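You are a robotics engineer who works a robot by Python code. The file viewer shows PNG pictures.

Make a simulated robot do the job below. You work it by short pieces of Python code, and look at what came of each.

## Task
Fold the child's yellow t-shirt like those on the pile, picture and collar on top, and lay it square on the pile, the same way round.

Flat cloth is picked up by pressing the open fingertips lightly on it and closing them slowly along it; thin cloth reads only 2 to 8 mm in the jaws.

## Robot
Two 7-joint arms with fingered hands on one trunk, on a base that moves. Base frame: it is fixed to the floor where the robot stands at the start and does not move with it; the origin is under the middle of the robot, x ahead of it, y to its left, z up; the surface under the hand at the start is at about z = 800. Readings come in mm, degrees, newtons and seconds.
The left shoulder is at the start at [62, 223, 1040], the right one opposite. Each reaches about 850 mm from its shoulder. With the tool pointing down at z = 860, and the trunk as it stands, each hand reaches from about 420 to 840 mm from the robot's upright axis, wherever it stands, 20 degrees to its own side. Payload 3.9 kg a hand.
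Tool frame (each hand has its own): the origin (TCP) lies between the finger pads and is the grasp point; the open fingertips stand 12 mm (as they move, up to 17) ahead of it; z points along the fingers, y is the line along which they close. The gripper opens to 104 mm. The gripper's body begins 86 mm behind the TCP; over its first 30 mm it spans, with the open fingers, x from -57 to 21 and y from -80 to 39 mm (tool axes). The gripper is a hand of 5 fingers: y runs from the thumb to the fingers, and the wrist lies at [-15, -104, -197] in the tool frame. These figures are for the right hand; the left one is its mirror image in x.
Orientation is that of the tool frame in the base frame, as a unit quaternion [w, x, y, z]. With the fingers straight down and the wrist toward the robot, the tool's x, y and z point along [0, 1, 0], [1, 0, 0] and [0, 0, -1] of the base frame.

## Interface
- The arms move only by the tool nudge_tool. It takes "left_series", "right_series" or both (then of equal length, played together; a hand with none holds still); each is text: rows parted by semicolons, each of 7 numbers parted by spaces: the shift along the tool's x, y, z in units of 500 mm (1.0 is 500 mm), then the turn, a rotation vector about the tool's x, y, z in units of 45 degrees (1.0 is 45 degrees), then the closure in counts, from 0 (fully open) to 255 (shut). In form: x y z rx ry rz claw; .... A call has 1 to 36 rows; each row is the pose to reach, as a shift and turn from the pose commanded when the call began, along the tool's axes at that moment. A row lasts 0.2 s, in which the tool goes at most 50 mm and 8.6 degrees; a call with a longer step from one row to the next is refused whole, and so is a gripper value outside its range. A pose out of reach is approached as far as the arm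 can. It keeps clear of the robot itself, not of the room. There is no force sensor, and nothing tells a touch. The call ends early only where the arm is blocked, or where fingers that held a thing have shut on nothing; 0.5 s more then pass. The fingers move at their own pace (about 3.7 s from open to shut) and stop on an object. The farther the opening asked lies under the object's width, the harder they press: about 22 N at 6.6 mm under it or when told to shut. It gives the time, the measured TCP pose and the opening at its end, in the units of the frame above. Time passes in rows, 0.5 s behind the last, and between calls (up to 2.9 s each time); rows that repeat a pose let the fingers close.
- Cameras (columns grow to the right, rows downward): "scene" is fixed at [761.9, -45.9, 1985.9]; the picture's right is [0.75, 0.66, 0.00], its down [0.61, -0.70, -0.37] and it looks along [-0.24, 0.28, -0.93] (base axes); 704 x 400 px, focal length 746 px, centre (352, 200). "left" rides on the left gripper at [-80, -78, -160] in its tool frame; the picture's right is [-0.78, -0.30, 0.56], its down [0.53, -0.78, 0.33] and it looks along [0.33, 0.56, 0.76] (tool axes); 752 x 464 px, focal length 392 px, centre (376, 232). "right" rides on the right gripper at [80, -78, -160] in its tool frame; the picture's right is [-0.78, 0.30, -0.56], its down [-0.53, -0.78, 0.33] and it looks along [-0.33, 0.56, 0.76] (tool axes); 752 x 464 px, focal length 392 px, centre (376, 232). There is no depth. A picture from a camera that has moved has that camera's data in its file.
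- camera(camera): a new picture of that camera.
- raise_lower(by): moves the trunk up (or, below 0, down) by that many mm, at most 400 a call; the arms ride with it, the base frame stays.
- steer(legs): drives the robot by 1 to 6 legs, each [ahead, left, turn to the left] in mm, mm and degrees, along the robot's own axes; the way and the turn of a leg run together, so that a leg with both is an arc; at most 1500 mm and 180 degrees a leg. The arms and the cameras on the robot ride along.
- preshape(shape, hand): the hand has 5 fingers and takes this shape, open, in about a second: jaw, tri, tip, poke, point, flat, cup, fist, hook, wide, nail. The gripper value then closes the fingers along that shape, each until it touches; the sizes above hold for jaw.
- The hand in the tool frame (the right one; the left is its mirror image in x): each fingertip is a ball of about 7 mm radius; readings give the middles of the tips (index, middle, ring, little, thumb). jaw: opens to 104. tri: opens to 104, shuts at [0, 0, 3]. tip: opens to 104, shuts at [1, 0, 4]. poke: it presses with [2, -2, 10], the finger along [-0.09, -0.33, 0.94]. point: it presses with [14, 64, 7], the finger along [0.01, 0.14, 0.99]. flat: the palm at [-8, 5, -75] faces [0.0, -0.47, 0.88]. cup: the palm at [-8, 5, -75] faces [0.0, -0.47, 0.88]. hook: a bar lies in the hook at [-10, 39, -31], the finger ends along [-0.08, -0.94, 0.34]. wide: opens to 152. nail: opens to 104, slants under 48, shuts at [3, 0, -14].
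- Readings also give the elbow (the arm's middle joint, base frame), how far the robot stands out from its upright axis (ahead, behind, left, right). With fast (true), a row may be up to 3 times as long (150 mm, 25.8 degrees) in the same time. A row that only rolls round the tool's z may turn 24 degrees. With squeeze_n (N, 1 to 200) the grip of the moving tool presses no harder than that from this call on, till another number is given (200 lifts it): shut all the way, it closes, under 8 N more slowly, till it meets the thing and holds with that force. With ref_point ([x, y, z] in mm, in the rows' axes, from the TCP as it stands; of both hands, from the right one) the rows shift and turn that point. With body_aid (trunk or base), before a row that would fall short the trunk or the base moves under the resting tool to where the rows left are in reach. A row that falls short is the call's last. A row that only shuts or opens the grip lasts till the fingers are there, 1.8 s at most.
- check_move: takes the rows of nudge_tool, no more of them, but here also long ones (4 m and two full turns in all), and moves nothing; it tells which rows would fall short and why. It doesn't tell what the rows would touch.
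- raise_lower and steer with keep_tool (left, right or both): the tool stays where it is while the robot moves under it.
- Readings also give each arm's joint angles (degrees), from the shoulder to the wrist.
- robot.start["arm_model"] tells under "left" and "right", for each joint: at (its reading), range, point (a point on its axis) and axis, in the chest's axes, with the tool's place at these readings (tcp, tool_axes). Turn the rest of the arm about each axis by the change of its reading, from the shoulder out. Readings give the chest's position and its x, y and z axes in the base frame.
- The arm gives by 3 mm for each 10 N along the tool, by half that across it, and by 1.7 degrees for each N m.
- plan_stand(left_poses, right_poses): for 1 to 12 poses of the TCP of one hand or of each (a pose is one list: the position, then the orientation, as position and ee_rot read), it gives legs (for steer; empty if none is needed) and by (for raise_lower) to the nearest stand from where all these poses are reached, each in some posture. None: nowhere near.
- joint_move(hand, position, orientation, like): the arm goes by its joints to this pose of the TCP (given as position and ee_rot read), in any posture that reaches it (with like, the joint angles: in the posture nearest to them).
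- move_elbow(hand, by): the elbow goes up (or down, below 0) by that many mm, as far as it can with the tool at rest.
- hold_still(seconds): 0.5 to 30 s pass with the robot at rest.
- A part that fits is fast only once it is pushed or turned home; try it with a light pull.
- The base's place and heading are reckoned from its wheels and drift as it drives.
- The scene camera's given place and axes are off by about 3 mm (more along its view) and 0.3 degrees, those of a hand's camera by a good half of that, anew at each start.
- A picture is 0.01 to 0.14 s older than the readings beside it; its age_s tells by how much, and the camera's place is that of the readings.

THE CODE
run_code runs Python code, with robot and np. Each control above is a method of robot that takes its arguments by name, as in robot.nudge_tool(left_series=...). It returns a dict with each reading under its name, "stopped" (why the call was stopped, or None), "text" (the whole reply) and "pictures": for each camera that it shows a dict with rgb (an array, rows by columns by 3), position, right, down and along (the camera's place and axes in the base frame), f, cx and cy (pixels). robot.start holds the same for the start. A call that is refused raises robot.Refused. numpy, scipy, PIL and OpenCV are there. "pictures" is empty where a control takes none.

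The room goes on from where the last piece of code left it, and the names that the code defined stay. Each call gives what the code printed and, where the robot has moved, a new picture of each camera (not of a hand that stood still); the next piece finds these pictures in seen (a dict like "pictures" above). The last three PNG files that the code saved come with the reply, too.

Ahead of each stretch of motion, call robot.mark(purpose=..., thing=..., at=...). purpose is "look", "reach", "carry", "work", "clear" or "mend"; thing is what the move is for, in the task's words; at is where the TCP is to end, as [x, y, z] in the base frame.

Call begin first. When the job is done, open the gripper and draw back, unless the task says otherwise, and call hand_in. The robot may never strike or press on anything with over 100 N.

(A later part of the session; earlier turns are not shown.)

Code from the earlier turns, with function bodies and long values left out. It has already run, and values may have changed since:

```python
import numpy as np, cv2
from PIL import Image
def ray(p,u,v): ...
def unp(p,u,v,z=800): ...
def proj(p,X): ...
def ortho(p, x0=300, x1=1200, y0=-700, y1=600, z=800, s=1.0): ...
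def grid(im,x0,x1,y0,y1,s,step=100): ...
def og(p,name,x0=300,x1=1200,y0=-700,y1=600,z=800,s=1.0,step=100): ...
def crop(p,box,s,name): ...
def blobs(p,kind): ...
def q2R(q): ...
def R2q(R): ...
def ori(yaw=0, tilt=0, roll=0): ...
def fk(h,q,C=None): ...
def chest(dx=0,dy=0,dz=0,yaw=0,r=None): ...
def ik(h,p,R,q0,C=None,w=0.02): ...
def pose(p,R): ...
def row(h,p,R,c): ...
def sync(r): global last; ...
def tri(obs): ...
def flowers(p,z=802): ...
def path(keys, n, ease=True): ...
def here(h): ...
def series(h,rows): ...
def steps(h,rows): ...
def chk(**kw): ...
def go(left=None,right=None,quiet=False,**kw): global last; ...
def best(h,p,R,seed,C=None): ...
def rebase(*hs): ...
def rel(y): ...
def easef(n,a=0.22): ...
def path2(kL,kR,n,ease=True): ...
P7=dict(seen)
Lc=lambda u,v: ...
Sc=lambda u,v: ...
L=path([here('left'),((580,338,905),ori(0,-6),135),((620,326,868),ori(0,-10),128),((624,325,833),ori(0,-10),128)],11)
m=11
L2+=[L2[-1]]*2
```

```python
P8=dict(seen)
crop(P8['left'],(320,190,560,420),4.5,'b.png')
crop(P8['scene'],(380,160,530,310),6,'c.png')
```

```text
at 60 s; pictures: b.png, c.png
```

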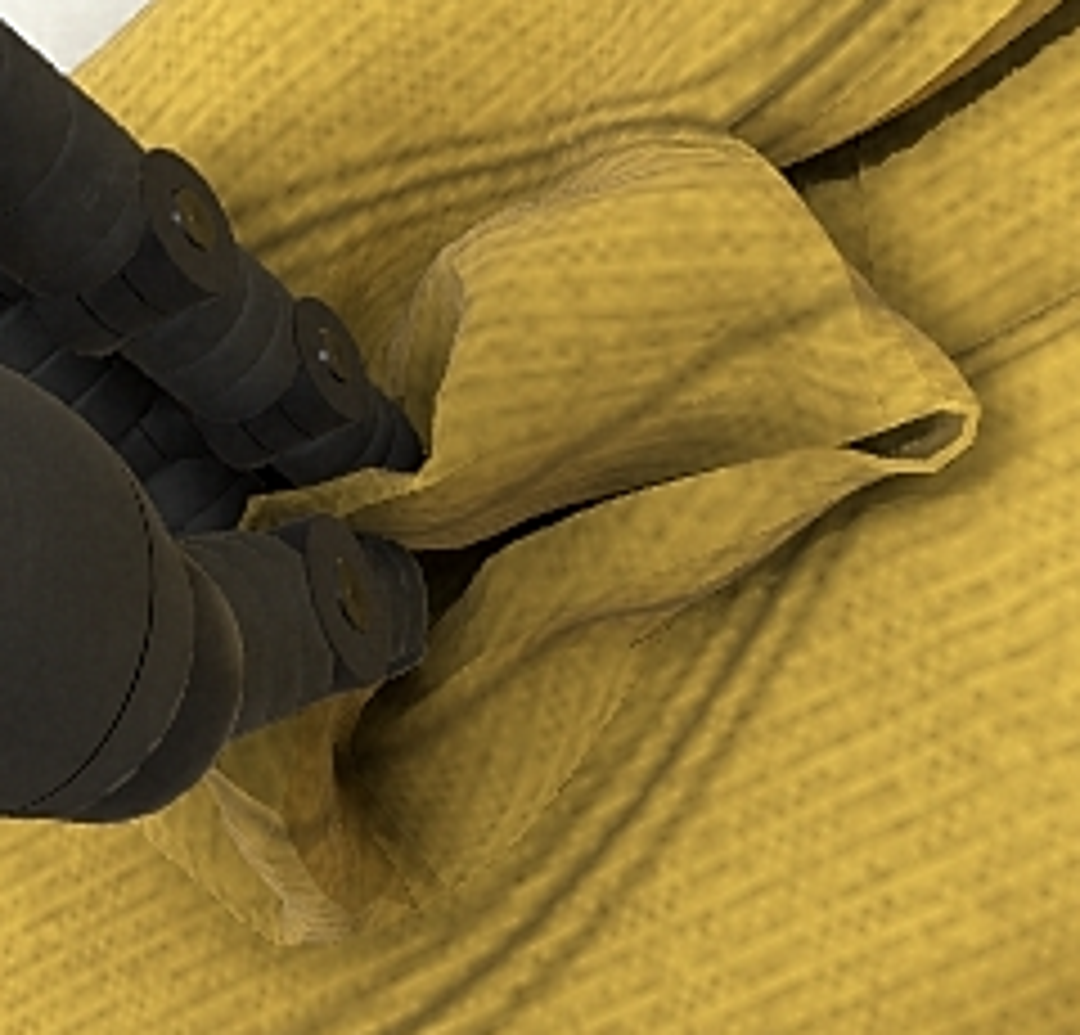

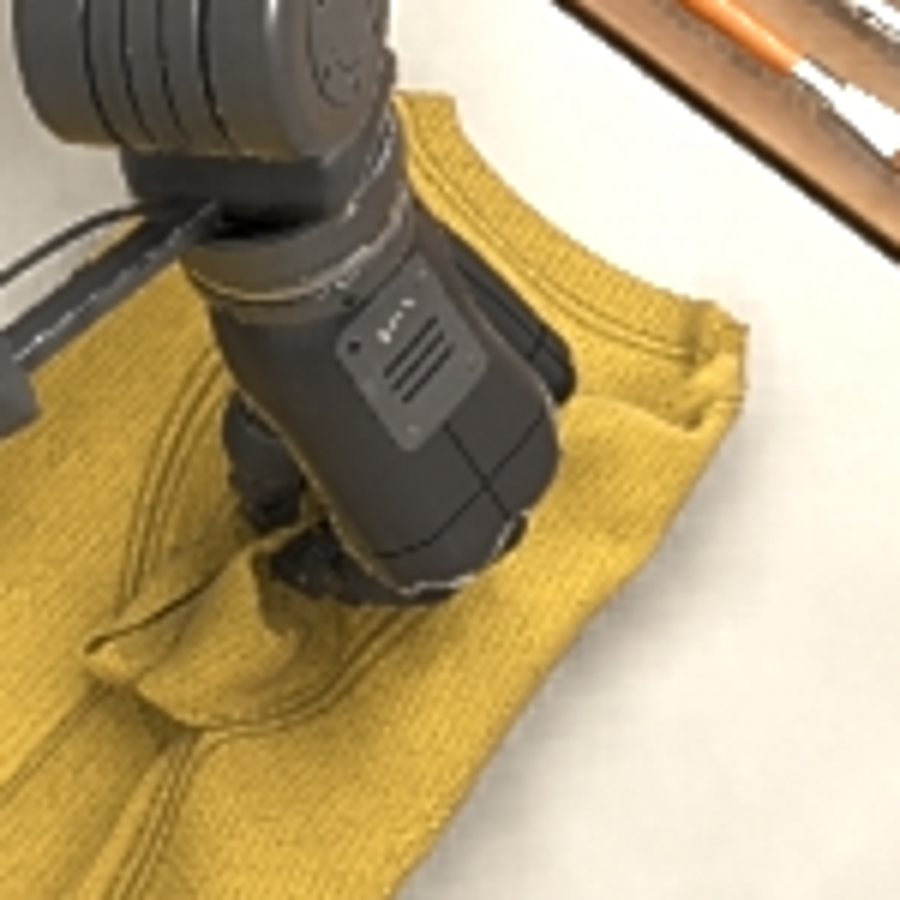

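```python
robot.mark(purpose='mend',thing="draw the second sleeve of the yellow t-shirt flat",at=[556,328,830])
L=path([here('left'),((592,326,845),ori(0,0),255),((570,327,841),ori(0,12),255),((556,328,830),ori(0,20),255)],9)
print(steps('left',L))
r=go(L)
P9={'scene':robot.camera(camera='scene')['pictures']['scene']}
og(P9['scene'],'a.png',440,800,150,520,808,2.6,50)
```

```text
(np.float64(8.6), np.float64(4.3))
left cmd [556. 328. 830.] meas [556.3, 328.1, 829.8] rot err 0.3 w 0.0 elbow [357.0, 642.0, 1027.0] q [98.4, 42.8, -100.4, 129.6, 23.7, -83.3, 95.5] 
   tips [[-5.1, 5.2, 5.1], [12.6, 2.4, 4.9], [28.3, 0.4, 0.9], [43.1, 1.4, -12.2], [1.8, -6.8, 4.8]]
at 63 s; pictures: scene, left, a.png
```

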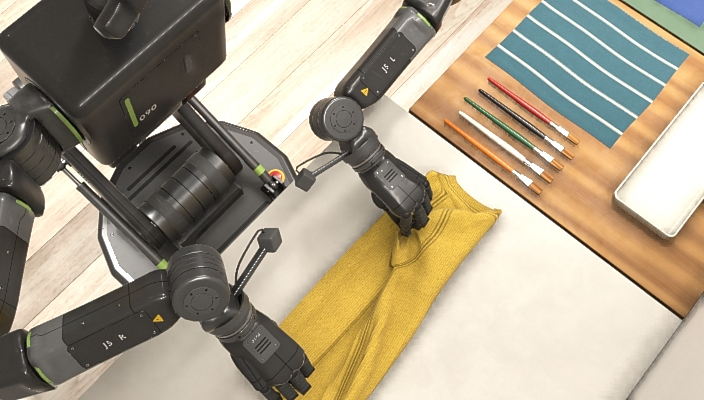

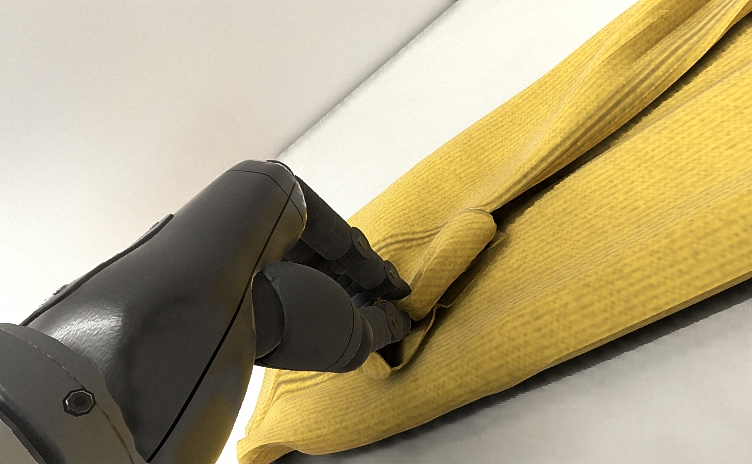

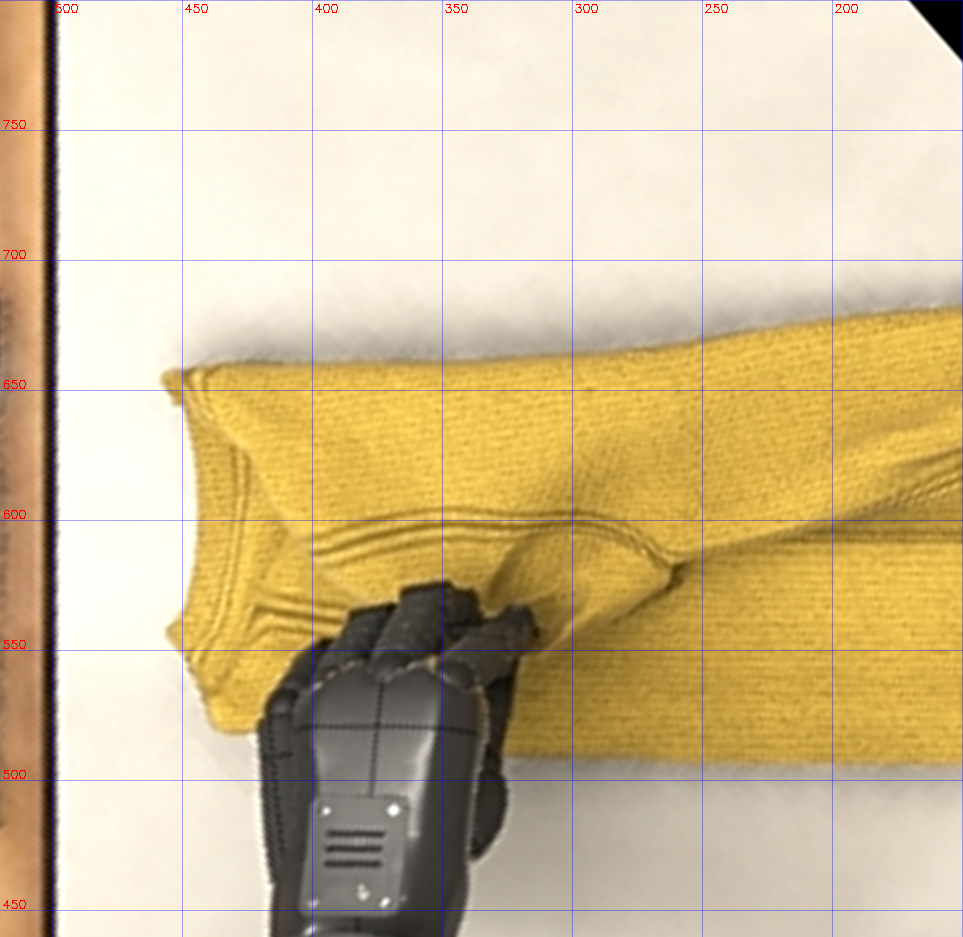

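```python
P9=dict(seen)
crop(P9['left'],(320,170,560,420),4,'b.png')
crop(P9['scene'],(360,160,520,310),6,'c.png')
crop(P7['left'],(400,140,480,235),10,'a.png')
```

```text
at 63 s; pictures: b.png, c.png, a.png
```

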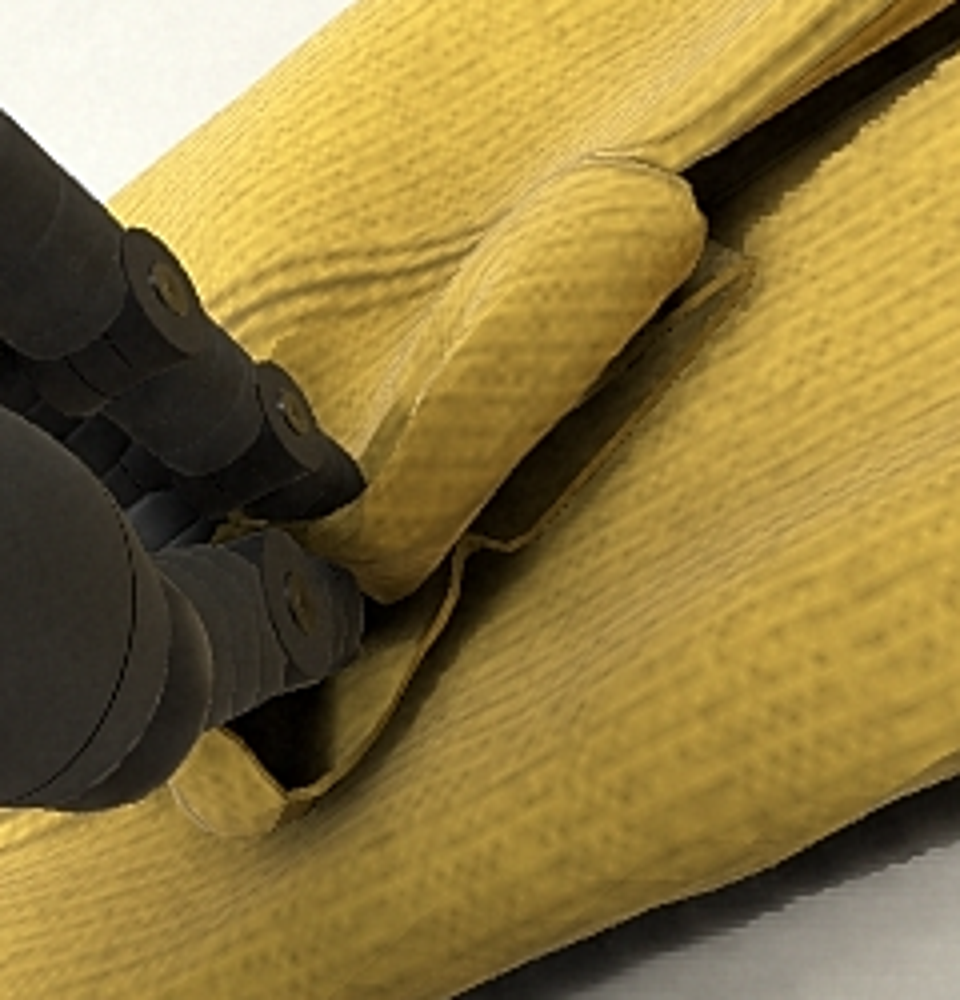

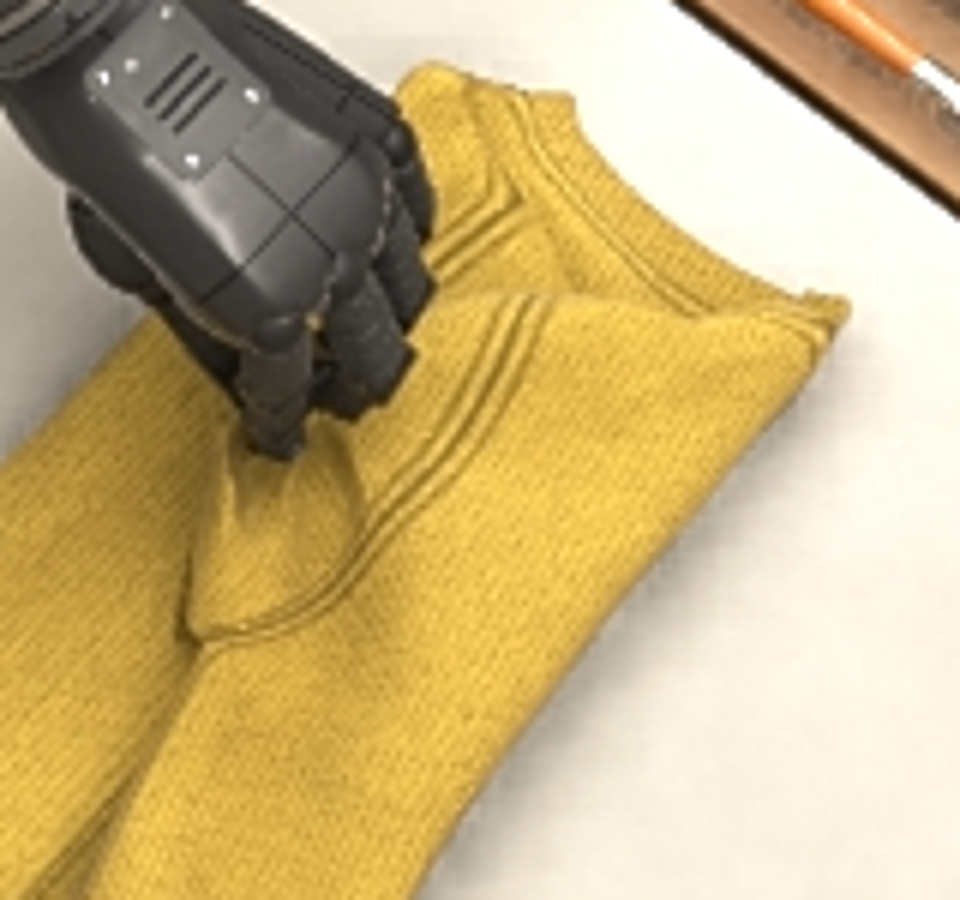

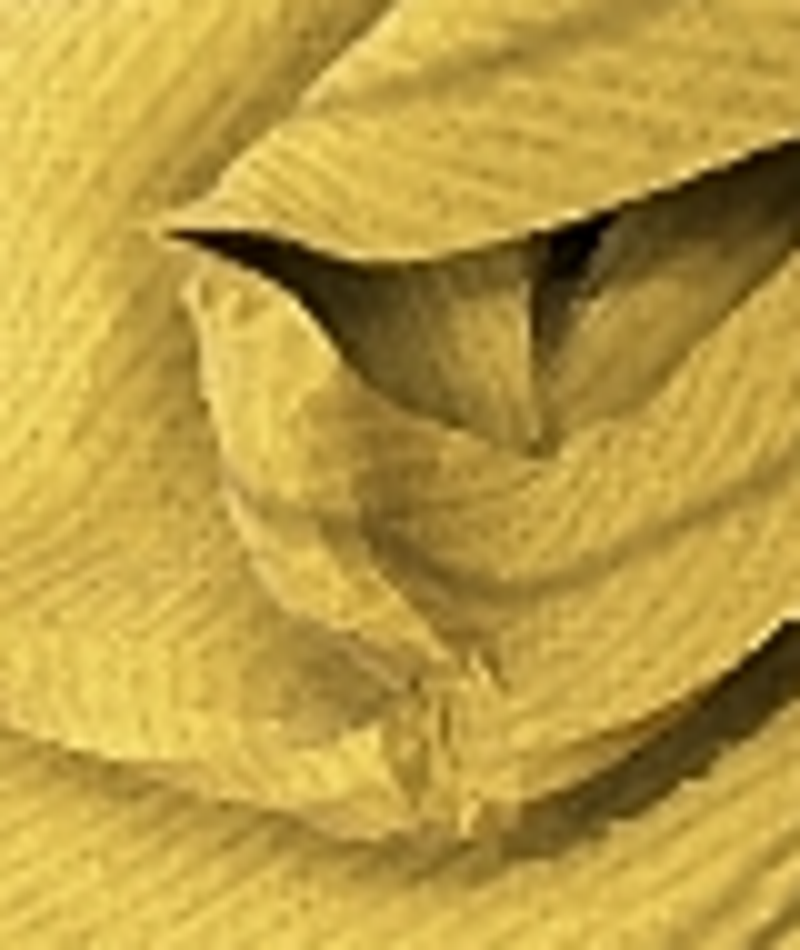

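```python
robot.mark(purpose='mend',thing="roll the far fold of the yellow t-shirt back out",at=[642,330,836])
L=path([here('left'),((580,329,862),ori(0,16),255),((630,331,893),ori(0,10),255),((662,332,880),ori(0,8),255),((656,331,852),ori(0,10),255),((642,330,836),ori(0,12),255)],16)
print(steps('left',L))
r=go(L)
def sc(name='a.png',x0=440,x1=800,y0=-50,y1=520,z=808,s=2.2):
    p=robot.camera(camera='scene')['pictures']['scene']; og(p,name,x0,x1,y0,y1,z,s,50); return p
p=sc()
```

```text
(np.float64(18.1), np.float64(1.5))
left cmd [642. 330. 836.] meas [642.2, 329.8, 835.6] rot err 0.4 w 0.0 elbow [372.0, 621.0, 1039.0] q [100.4, 38.3, -95.9, 107.5, 39.7, -70.5, 80.5] 
   tips [[-5.1, 5.2, 5.1], [12.6, 2.4, 4.9], [28.3, 0.4, 0.9], [43.1, 1.4, -12.2], [1.8, -6.8, 4.8]]
at 66 s; pictures: scene, left, a.png
```

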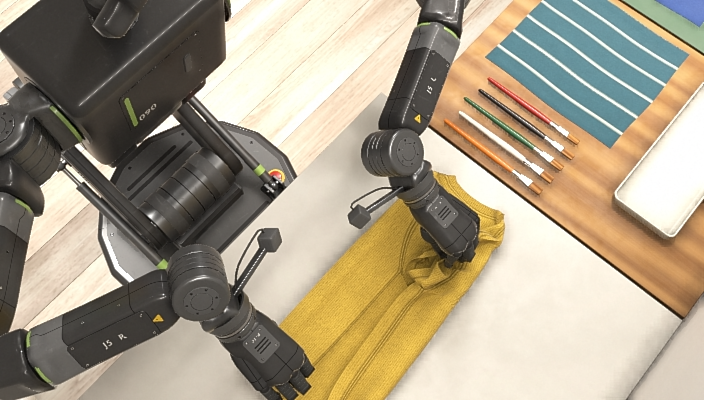

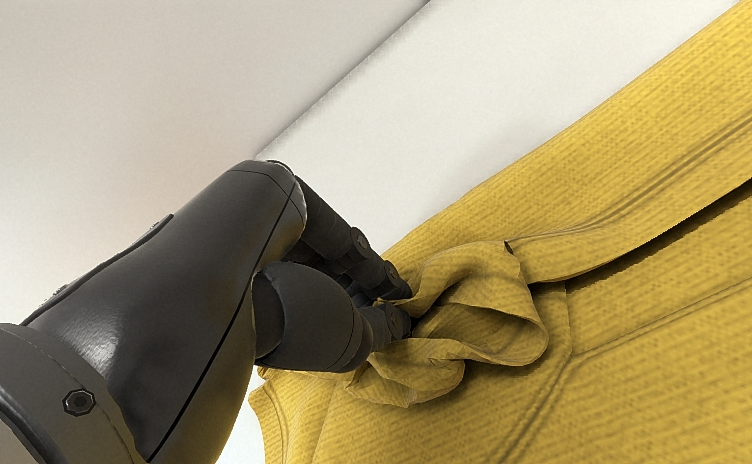

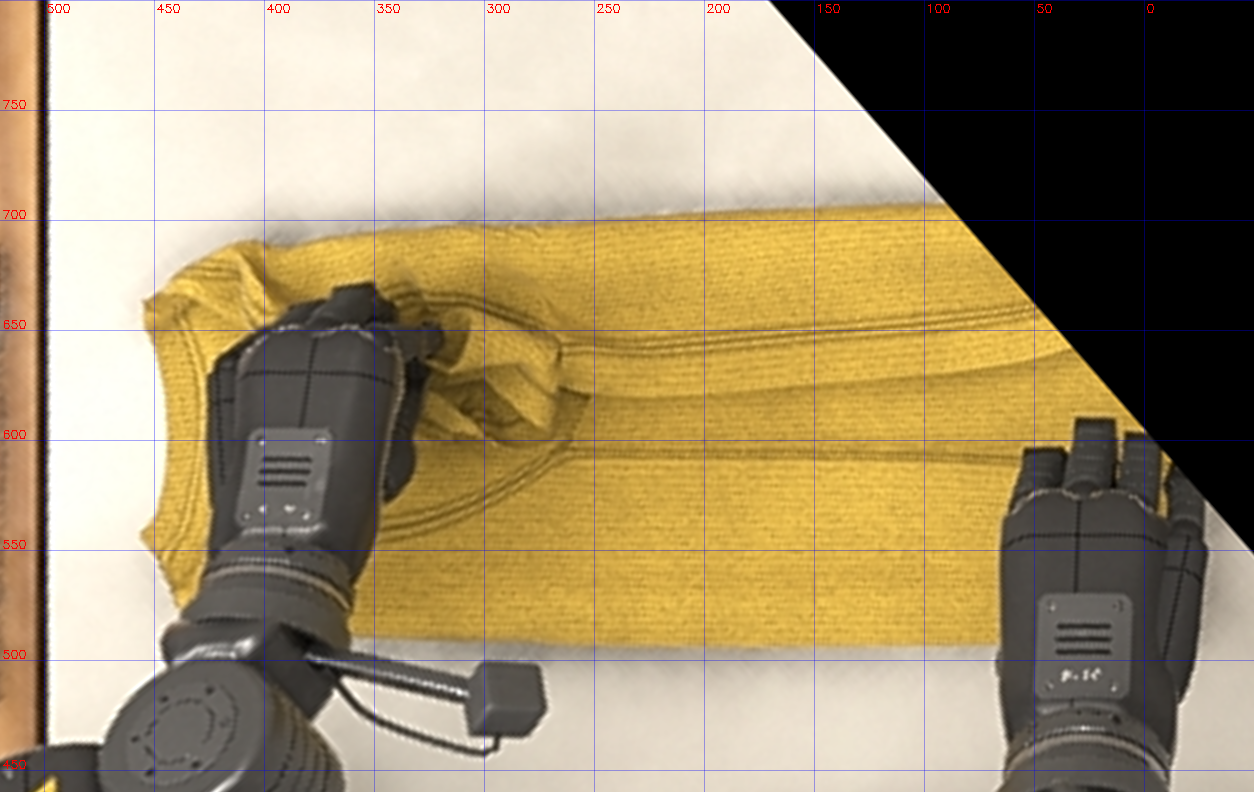

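```python
robot.mark(purpose='clear',thing="let go of the sleeve of the yellow t-shirt",at=[520,375,920])
L=[((642-2*i,330,836),ori(0,12-1.5*i),255-15*i) for i in range(1,7)]
L+=path([L[-1],((626,331,865),ori(0,2),165),((590,345,905),ori(0,0),165),((520,375,920),ori(0,0),165)],9)
print(steps('left',L))
r=go(L)
p=sc(y0=150,s=2.6)
```

```text
(np.float64(25.3), np.float64(1.5))
left cmd [520. 375. 920.] meas [520.7, 375.6, 919.0] rot err 0.4 w 36.1 elbow [317.0, 678.0, 1088.0] q [112.7, 51.4, -88.3, 125.9, 66.8, -84.6, 75.4] 
   tips [[-5.9, 25.3, 3.4], [11.0, 26.1, 3.5], [28.5, 25.9, 0.8], [42.3, 28.1, -11.7], [0.5, -26.1, 2.5]]
at 70 s; pictures: scene, left, a.png
```

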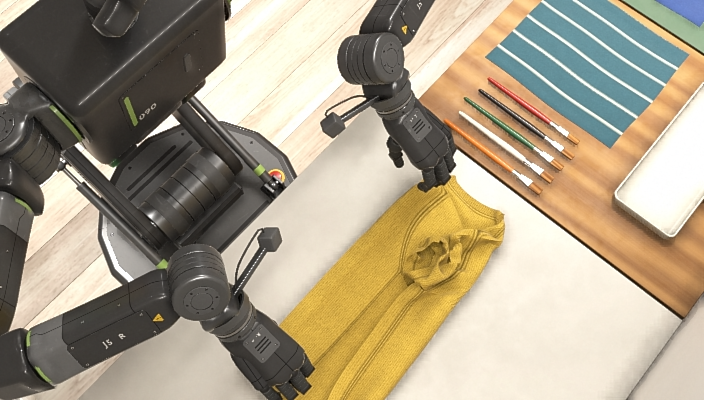

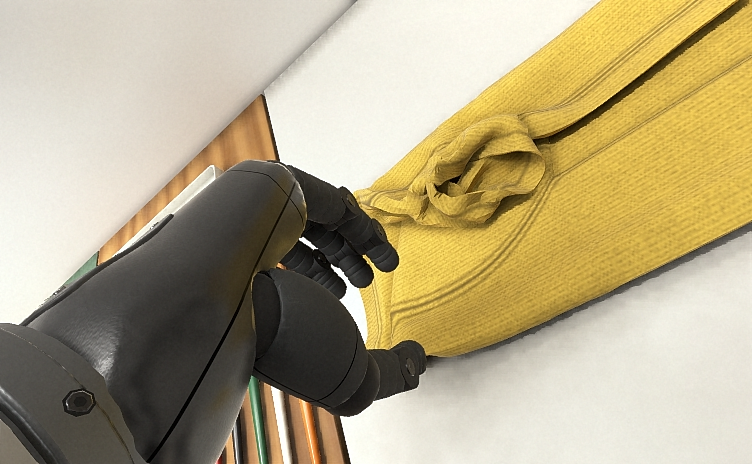

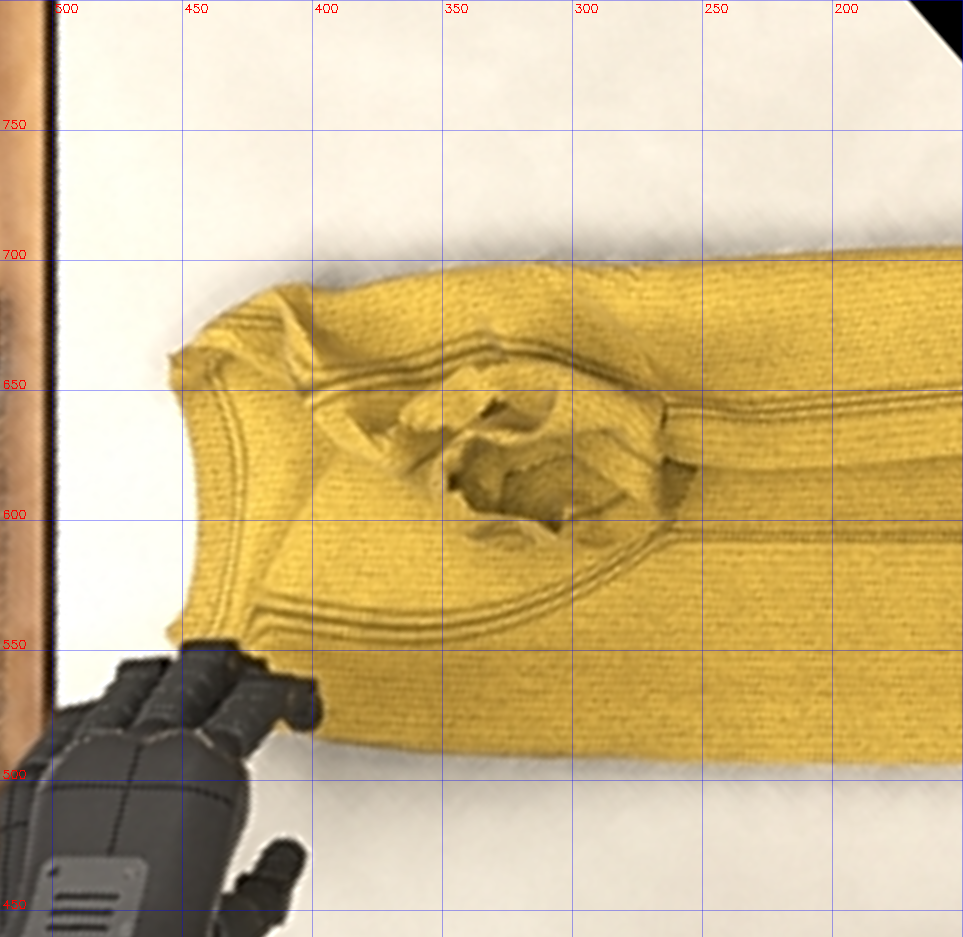

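```python
P10=dict(seen)
def crop2(p,box,s,name):
    a=np.array(p['rgb']).astype(np.uint8)[box[1]:box[3],box[0]:box[2]]
    a=cv2.resize(a,None,fx=s,fy=s,interpolation=cv2.INTER_LANCZOS4)
    g=cv2.cvtColor(a,cv2.COLOR_RGB2GRAY); g=cv2.createCLAHE(2.5,(3,3)).apply(g); Image.fromarray(g).save(name)
crop(P10['left'],(350,90,570,250),6,'b.png')
crop(P10['scene'],(395,200,515,300),9,'c.png')
crop2(P10['left'],(400,100,560,240),8,'a.png')
```

```text
at 70 s; pictures: b.png, c.png, a.png
```

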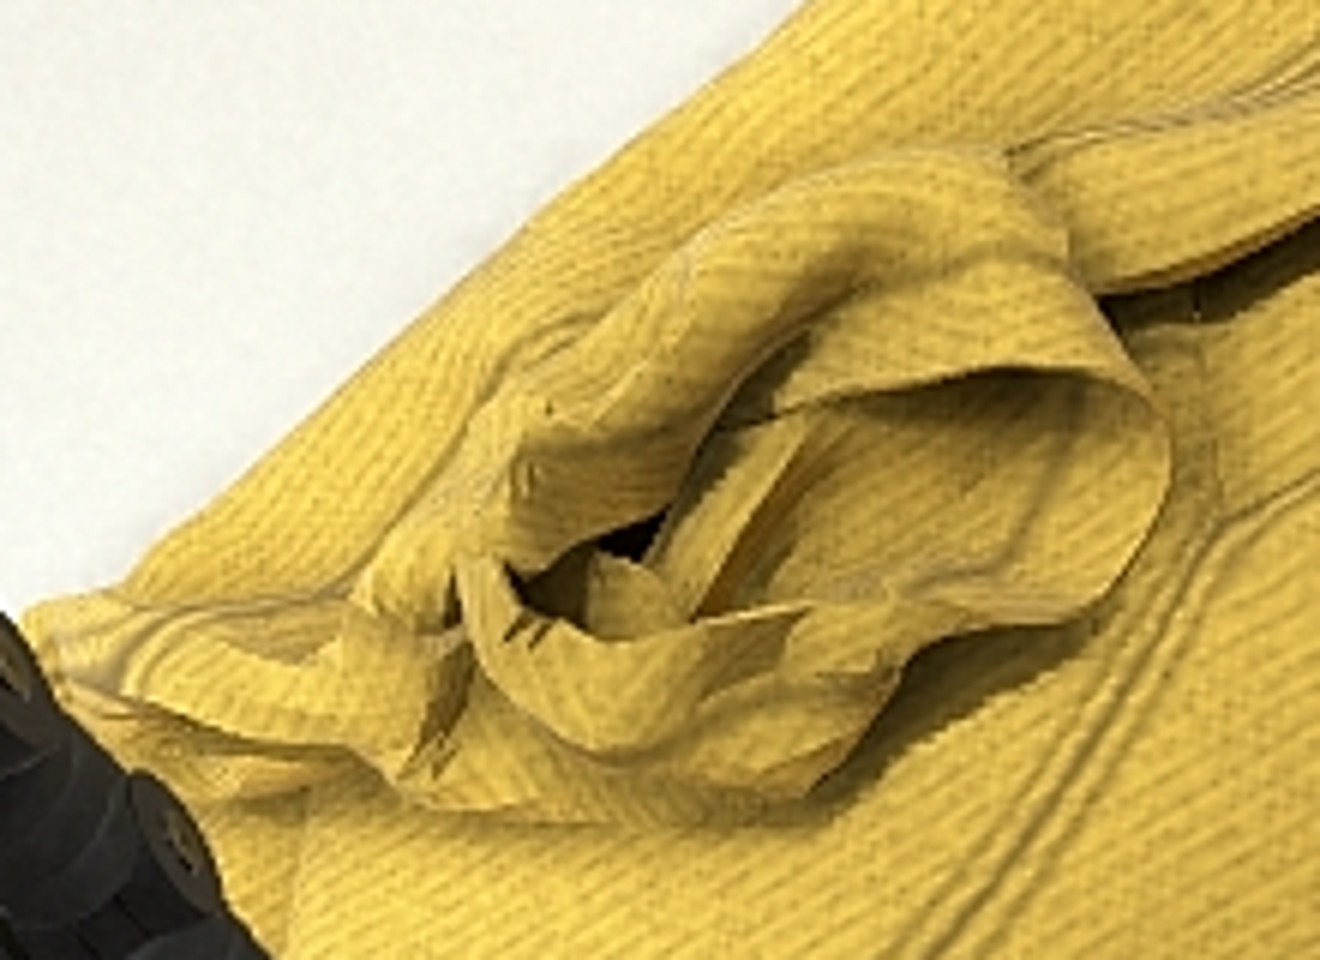

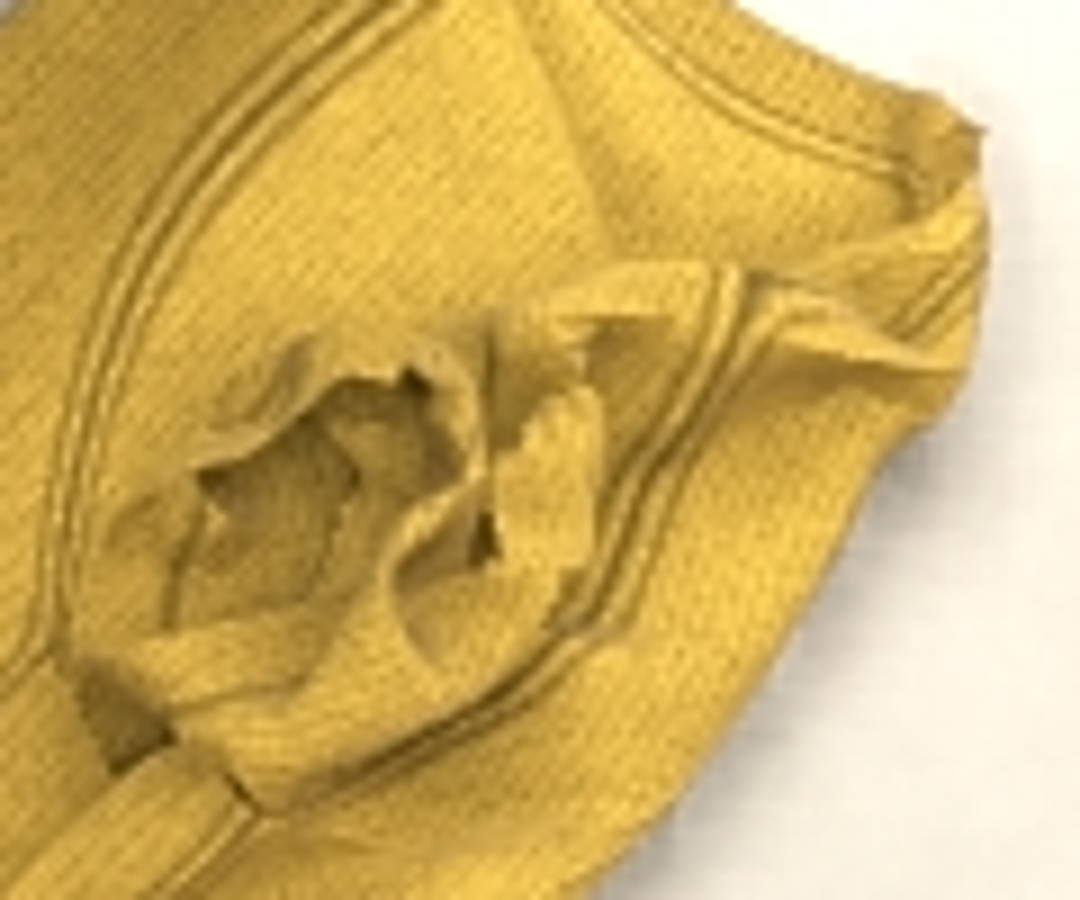

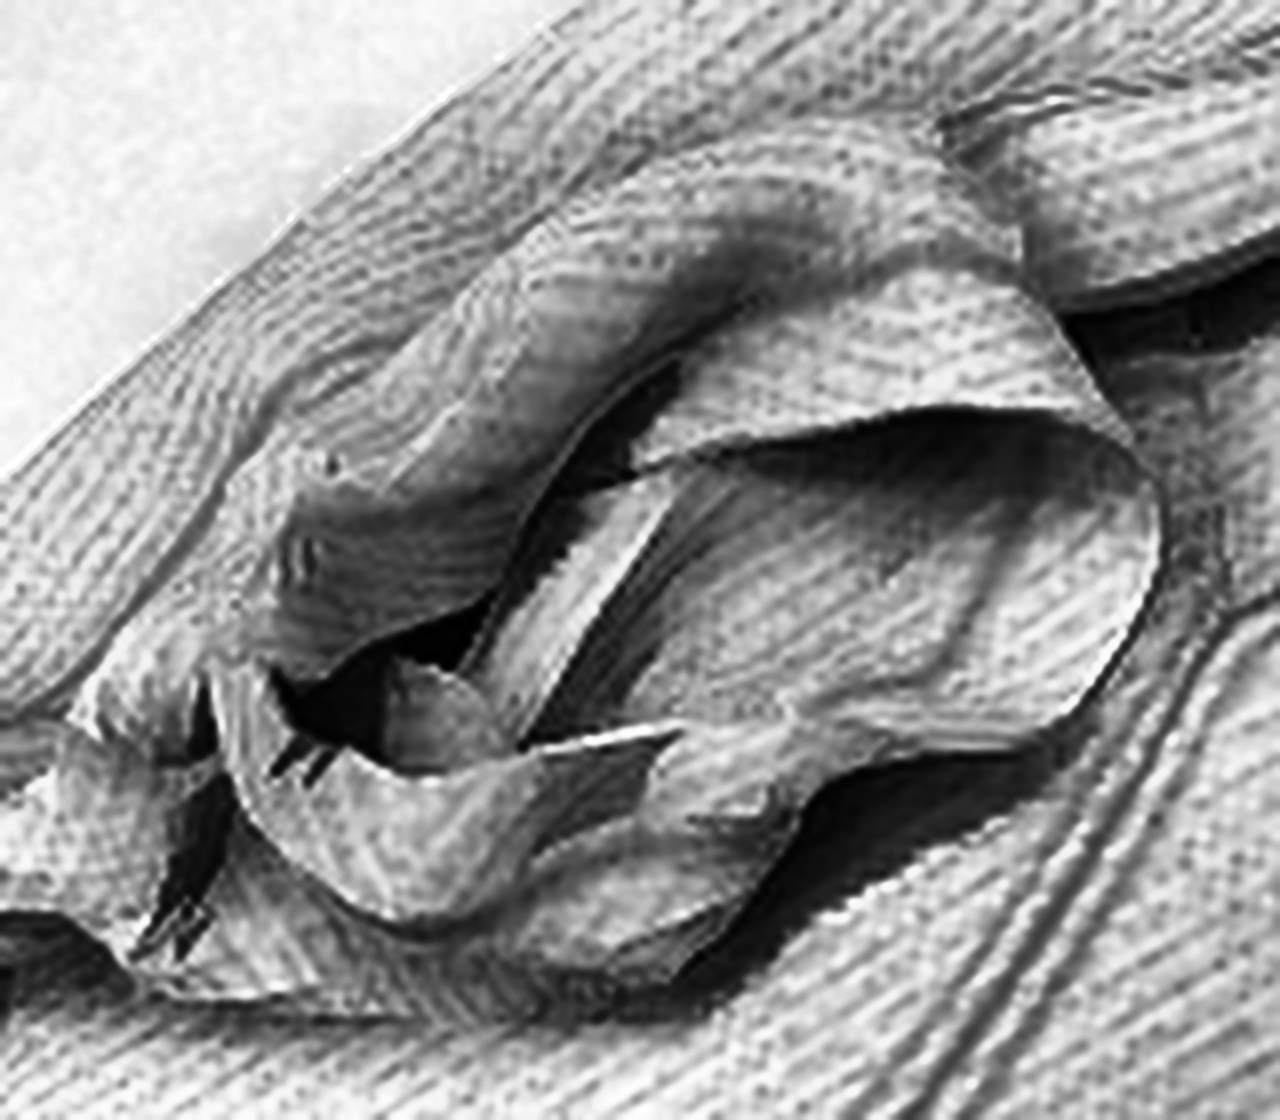

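```python
def fixs(p,d=(-2.5,4.8,0)):
    q=dict(p); q['position']=(np.array(p['position'])+np.array(d)).tolist(); return q
def fixl(p):
    q=dict(p); q['position']=(np.array(p['position'])+np.array([1.7,0,0])).tolist(); return q
Lc=lambda u,v:(350+u/6,90+v/6)
Sc=lambda u,v:(395+u/9,200+v/9)
for nm,s_,l_ in [('wall start',(200,472),(805,605)),('wall mid',(340,380),(620,637)),('wall mid2',(415,365),(540,615)),('tip',(482,470),(460,560)),('armpit1',(50,650),(1220,525)),('armpit2',(255,815),(1008,152)),('seam top',(735,265),(110,690)),('pleat',(395,570),(530,440))]:
    X,e=tri([(fixs(P10['scene']),Sc(*s_)),(fixl(P10['left']),Lc(*l_))]); print(nm,X.round(0),e)
og(fixs(P10['scene']),'a.png',560,700,240,420,828,6,20)
og(fixl(P10['left']),'b.png',560,700,240,420,828,6,20)
```

```text
wall start [599. 308. 833.] [[2.1, -1.5], [5.9, -1.4]]
wall mid [606. 332. 840.] [[0.0, -0.0], [0.0, -0.0]]
wall mid2 [615. 340. 842.] [[-0.8, 0.7], [-2.2, 0.6]]
tip [636. 342. 831.] [[1.9, -1.8], [4.9, -1.7]]
armpit1 [595. 268. 806.] [[0.1, -0.0], [0.1, -0.0]]
armpit2 [644. 263. 826.] [[-0.1, 0.0], [-0.3, 0.0]]
seam top [646. 396. 841.] [[0.2, -0.3], [0.6, -0.3]]
pleat [637. 320. 839.] [[4.4, -3.8], [11.8, -3.9]]
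at 70 s; pictures: a.png, b.png
```

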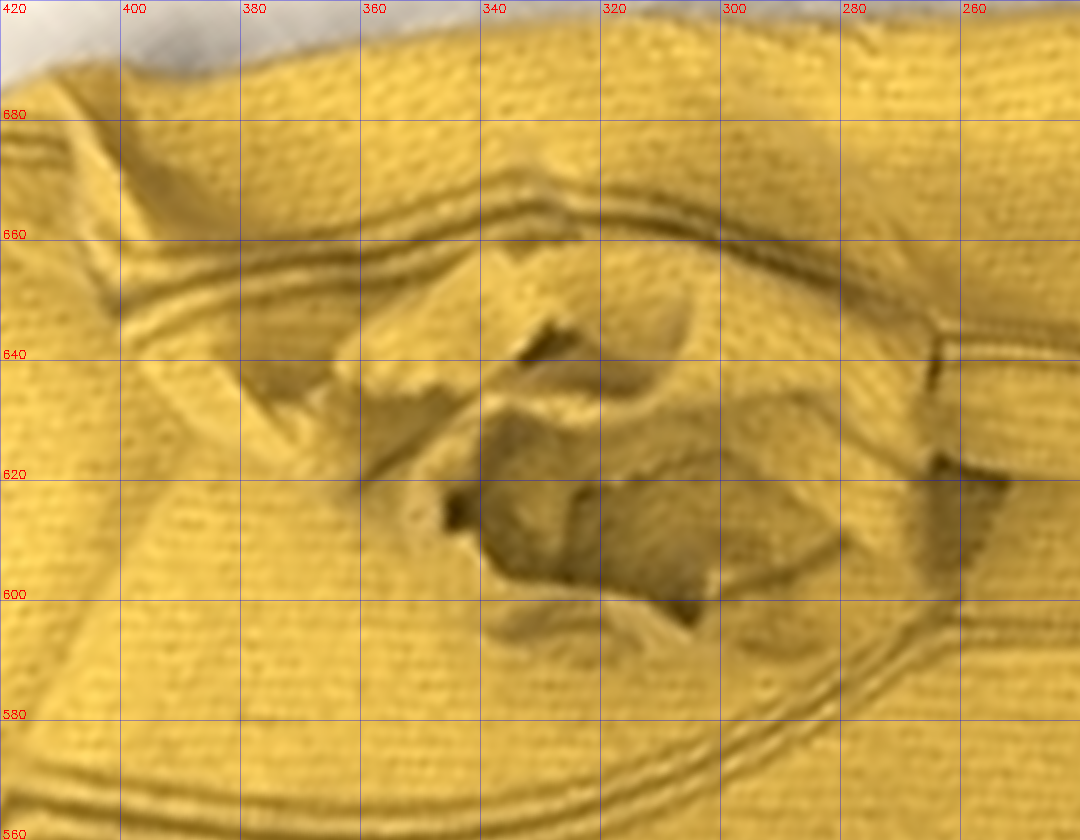

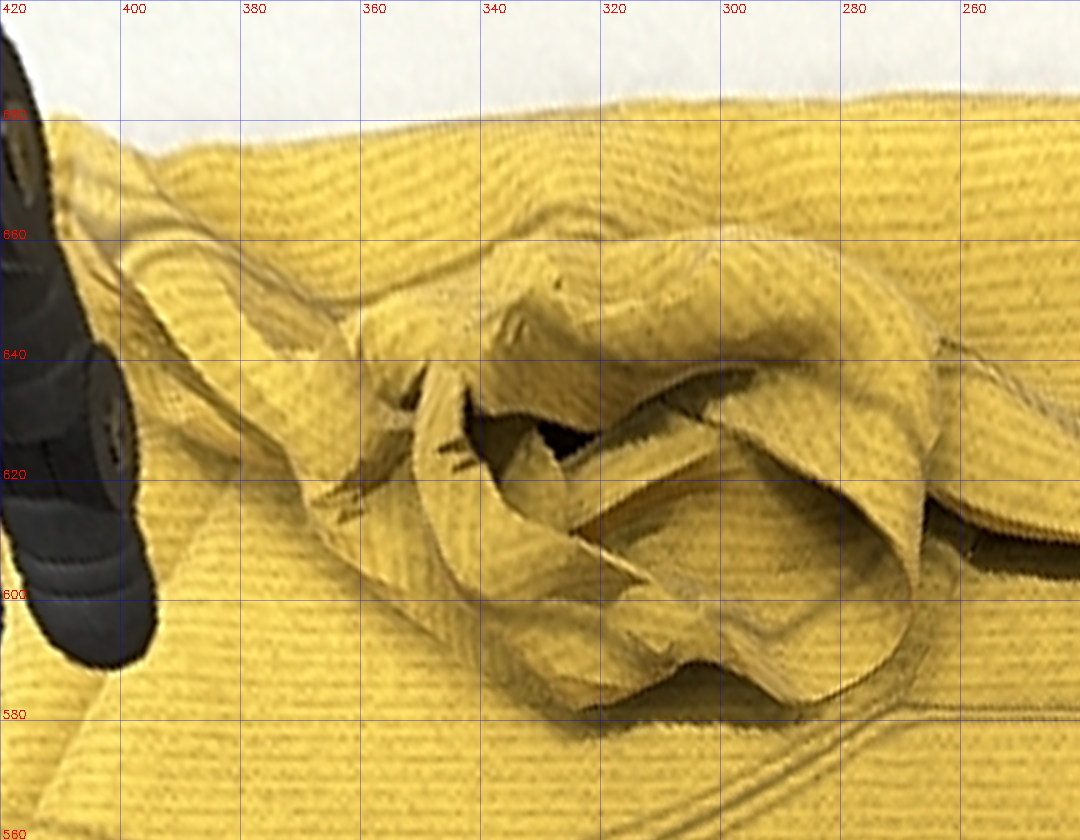

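```python
robot.mark(purpose='mend',thing="true cuff edge of the yellow t-shirt's bunched sleeve",at=[604,327,831])
O=ori(-20,0)
L=path([here('left'),((580,340,895),ori(-14,0),198),((603,328,865),O,198),((604,327,831),O,198)],10)
L+=[((603,327,831),O,c) for c in [210,222,234,246,255,255,255]]
print(steps('left',L)); chk(left=L)
r=go(L)
crop(robot.camera(camera='left')['pictures']['left'],(320,190,560,420),4,'b.png')
```

```text
(np.float64(20.0), np.float64(3.6))
['every row is in reach']
left cmd [603. 327. 831.] meas [603.7, 326.7, 830.6] rot err 0.3 w 4.9 elbow [358.0, 641.0, 1040.0] q [100.6, 42.5, -92.2, 106.5, 61.2, -62.4, 51.9] 
   tips [[-5.4, 10.5, 4.7], [11.2, 6.0, 1.1], [28.3, 5.3, 1.7], [42.7, 6.6, -11.3], [-0.2, 2.4, -1.0]]
at 75 s; pictures: scene, left, b.png
```

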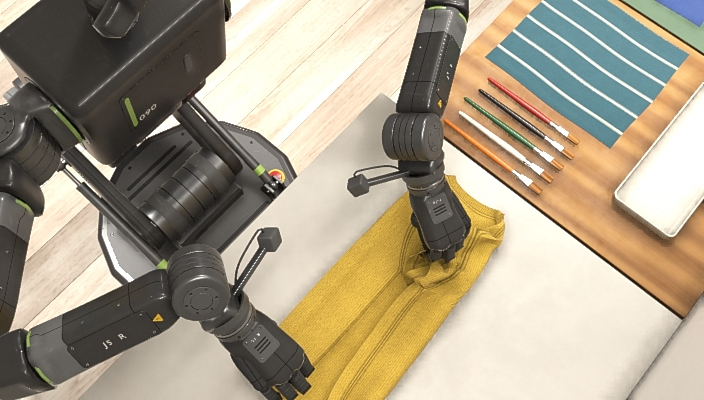

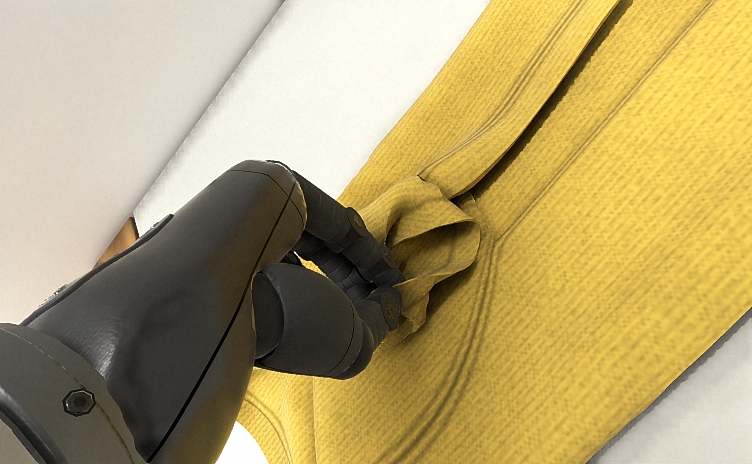

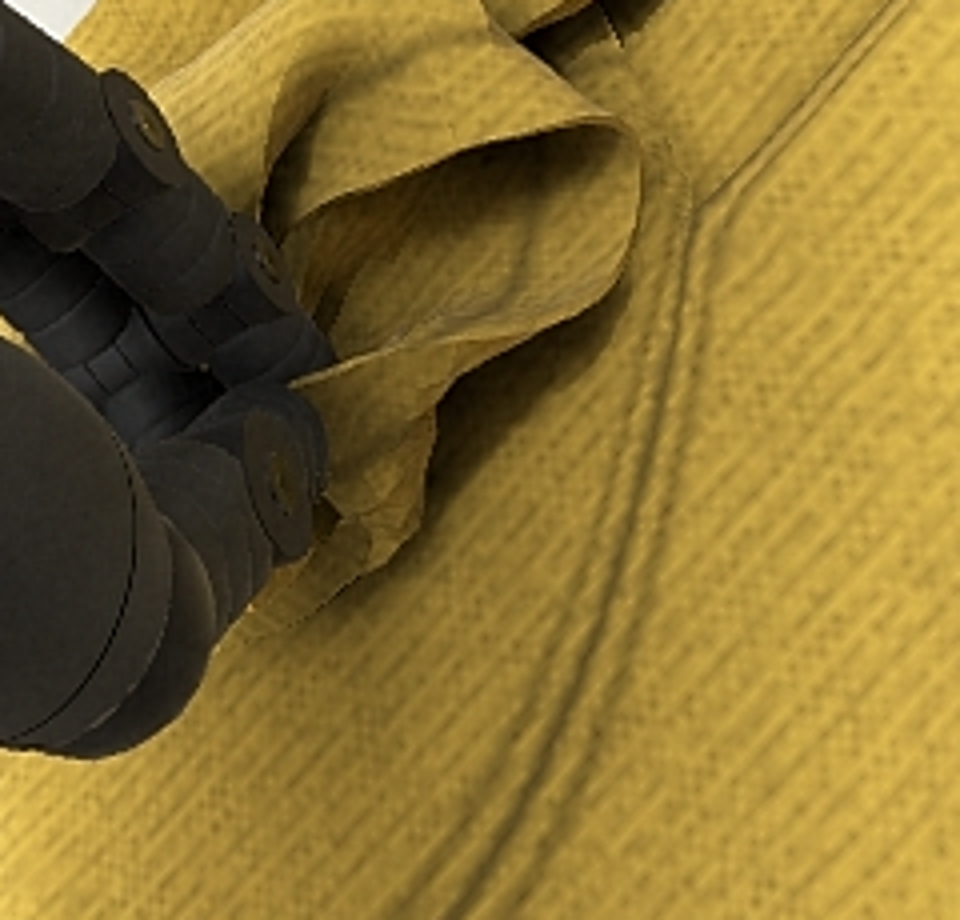

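```python
robot.mark(purpose='mend',thing="lift the sleeve of the yellow t-shirt to let it hang out",at=[680,330,975])
L=path([here('left'),((610,328,880),ori(-15,0),255),((645,329,940),ori(-8,0),255),((680,330,975),ori(0,0),255)],12)
print(steps('left',L))
r=go(L)
crop(robot.camera(camera='scene')['pictures']['scene'],(360,150,560,330),5,'c.png')
```

```text
(np.float64(18.6), np.float64(2.9))
left cmd [680. 330. 975.] meas [680.6, 329.7, 974.7] rot err 0.4 w 0.9 elbow [388.0, 579.0, 1114.0] q [114.6, 29.7, -87.5, 83.5, 71.1, -78.8, 55.1] 
   tips [[-4.5, 10.3, 4.4], [11.0, 5.9, 3.2], [27.7, 2.4, 0.5], [43.0, 3.7, -11.7], [0.4, 1.7, -1.4]]
at 78 s; pictures: scene, left, c.png
```

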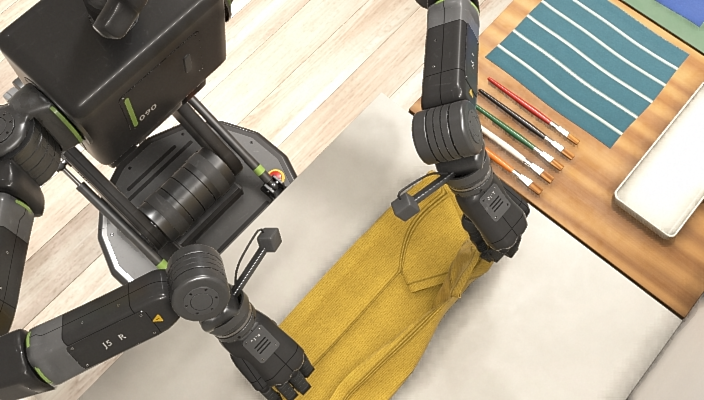

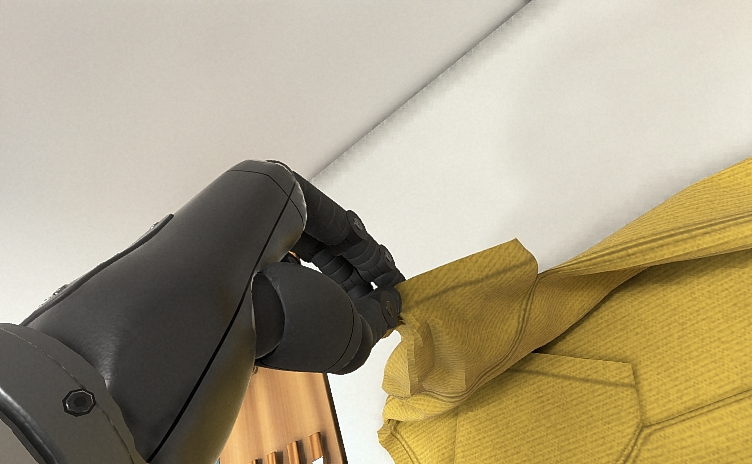

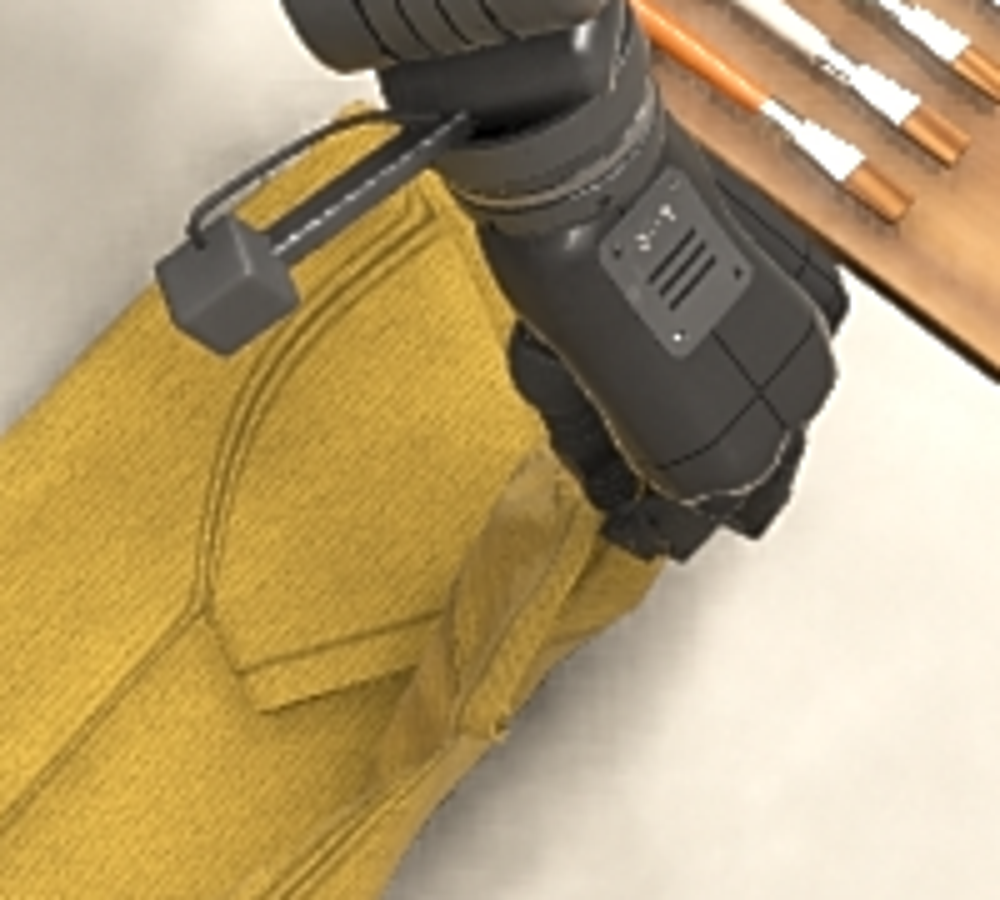

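```python
P11=dict(seen)
crop(P11['left'],(360,200,680,464),4,'b.png')
for nm,s_,l_ in [('cuff low corner',(360+498/5,150+738/5),(517,238)),('armpit',(360+455/5,150+740/5),(538,274)),('armpit1',(360+205/5,150+610/5),(645,428))]:
    X,e=tri([(fixs(P11['scene']),s_),(fixl(P11['left']),l_)]); print(nm,X.round(0),e)
```

```text
cuff low corner [700. 263. 923.] [[-0.6, 0.3], [-2.0, 0.1]]
armpit [689. 266. 886.] [[-0.1, 0.0], [-0.4, -0.0]]
armpit1 [596. 266. 815.] [[-0.4, -0.1], [-1.2, -0.9]]
at 78 s; pictures: b.png
```

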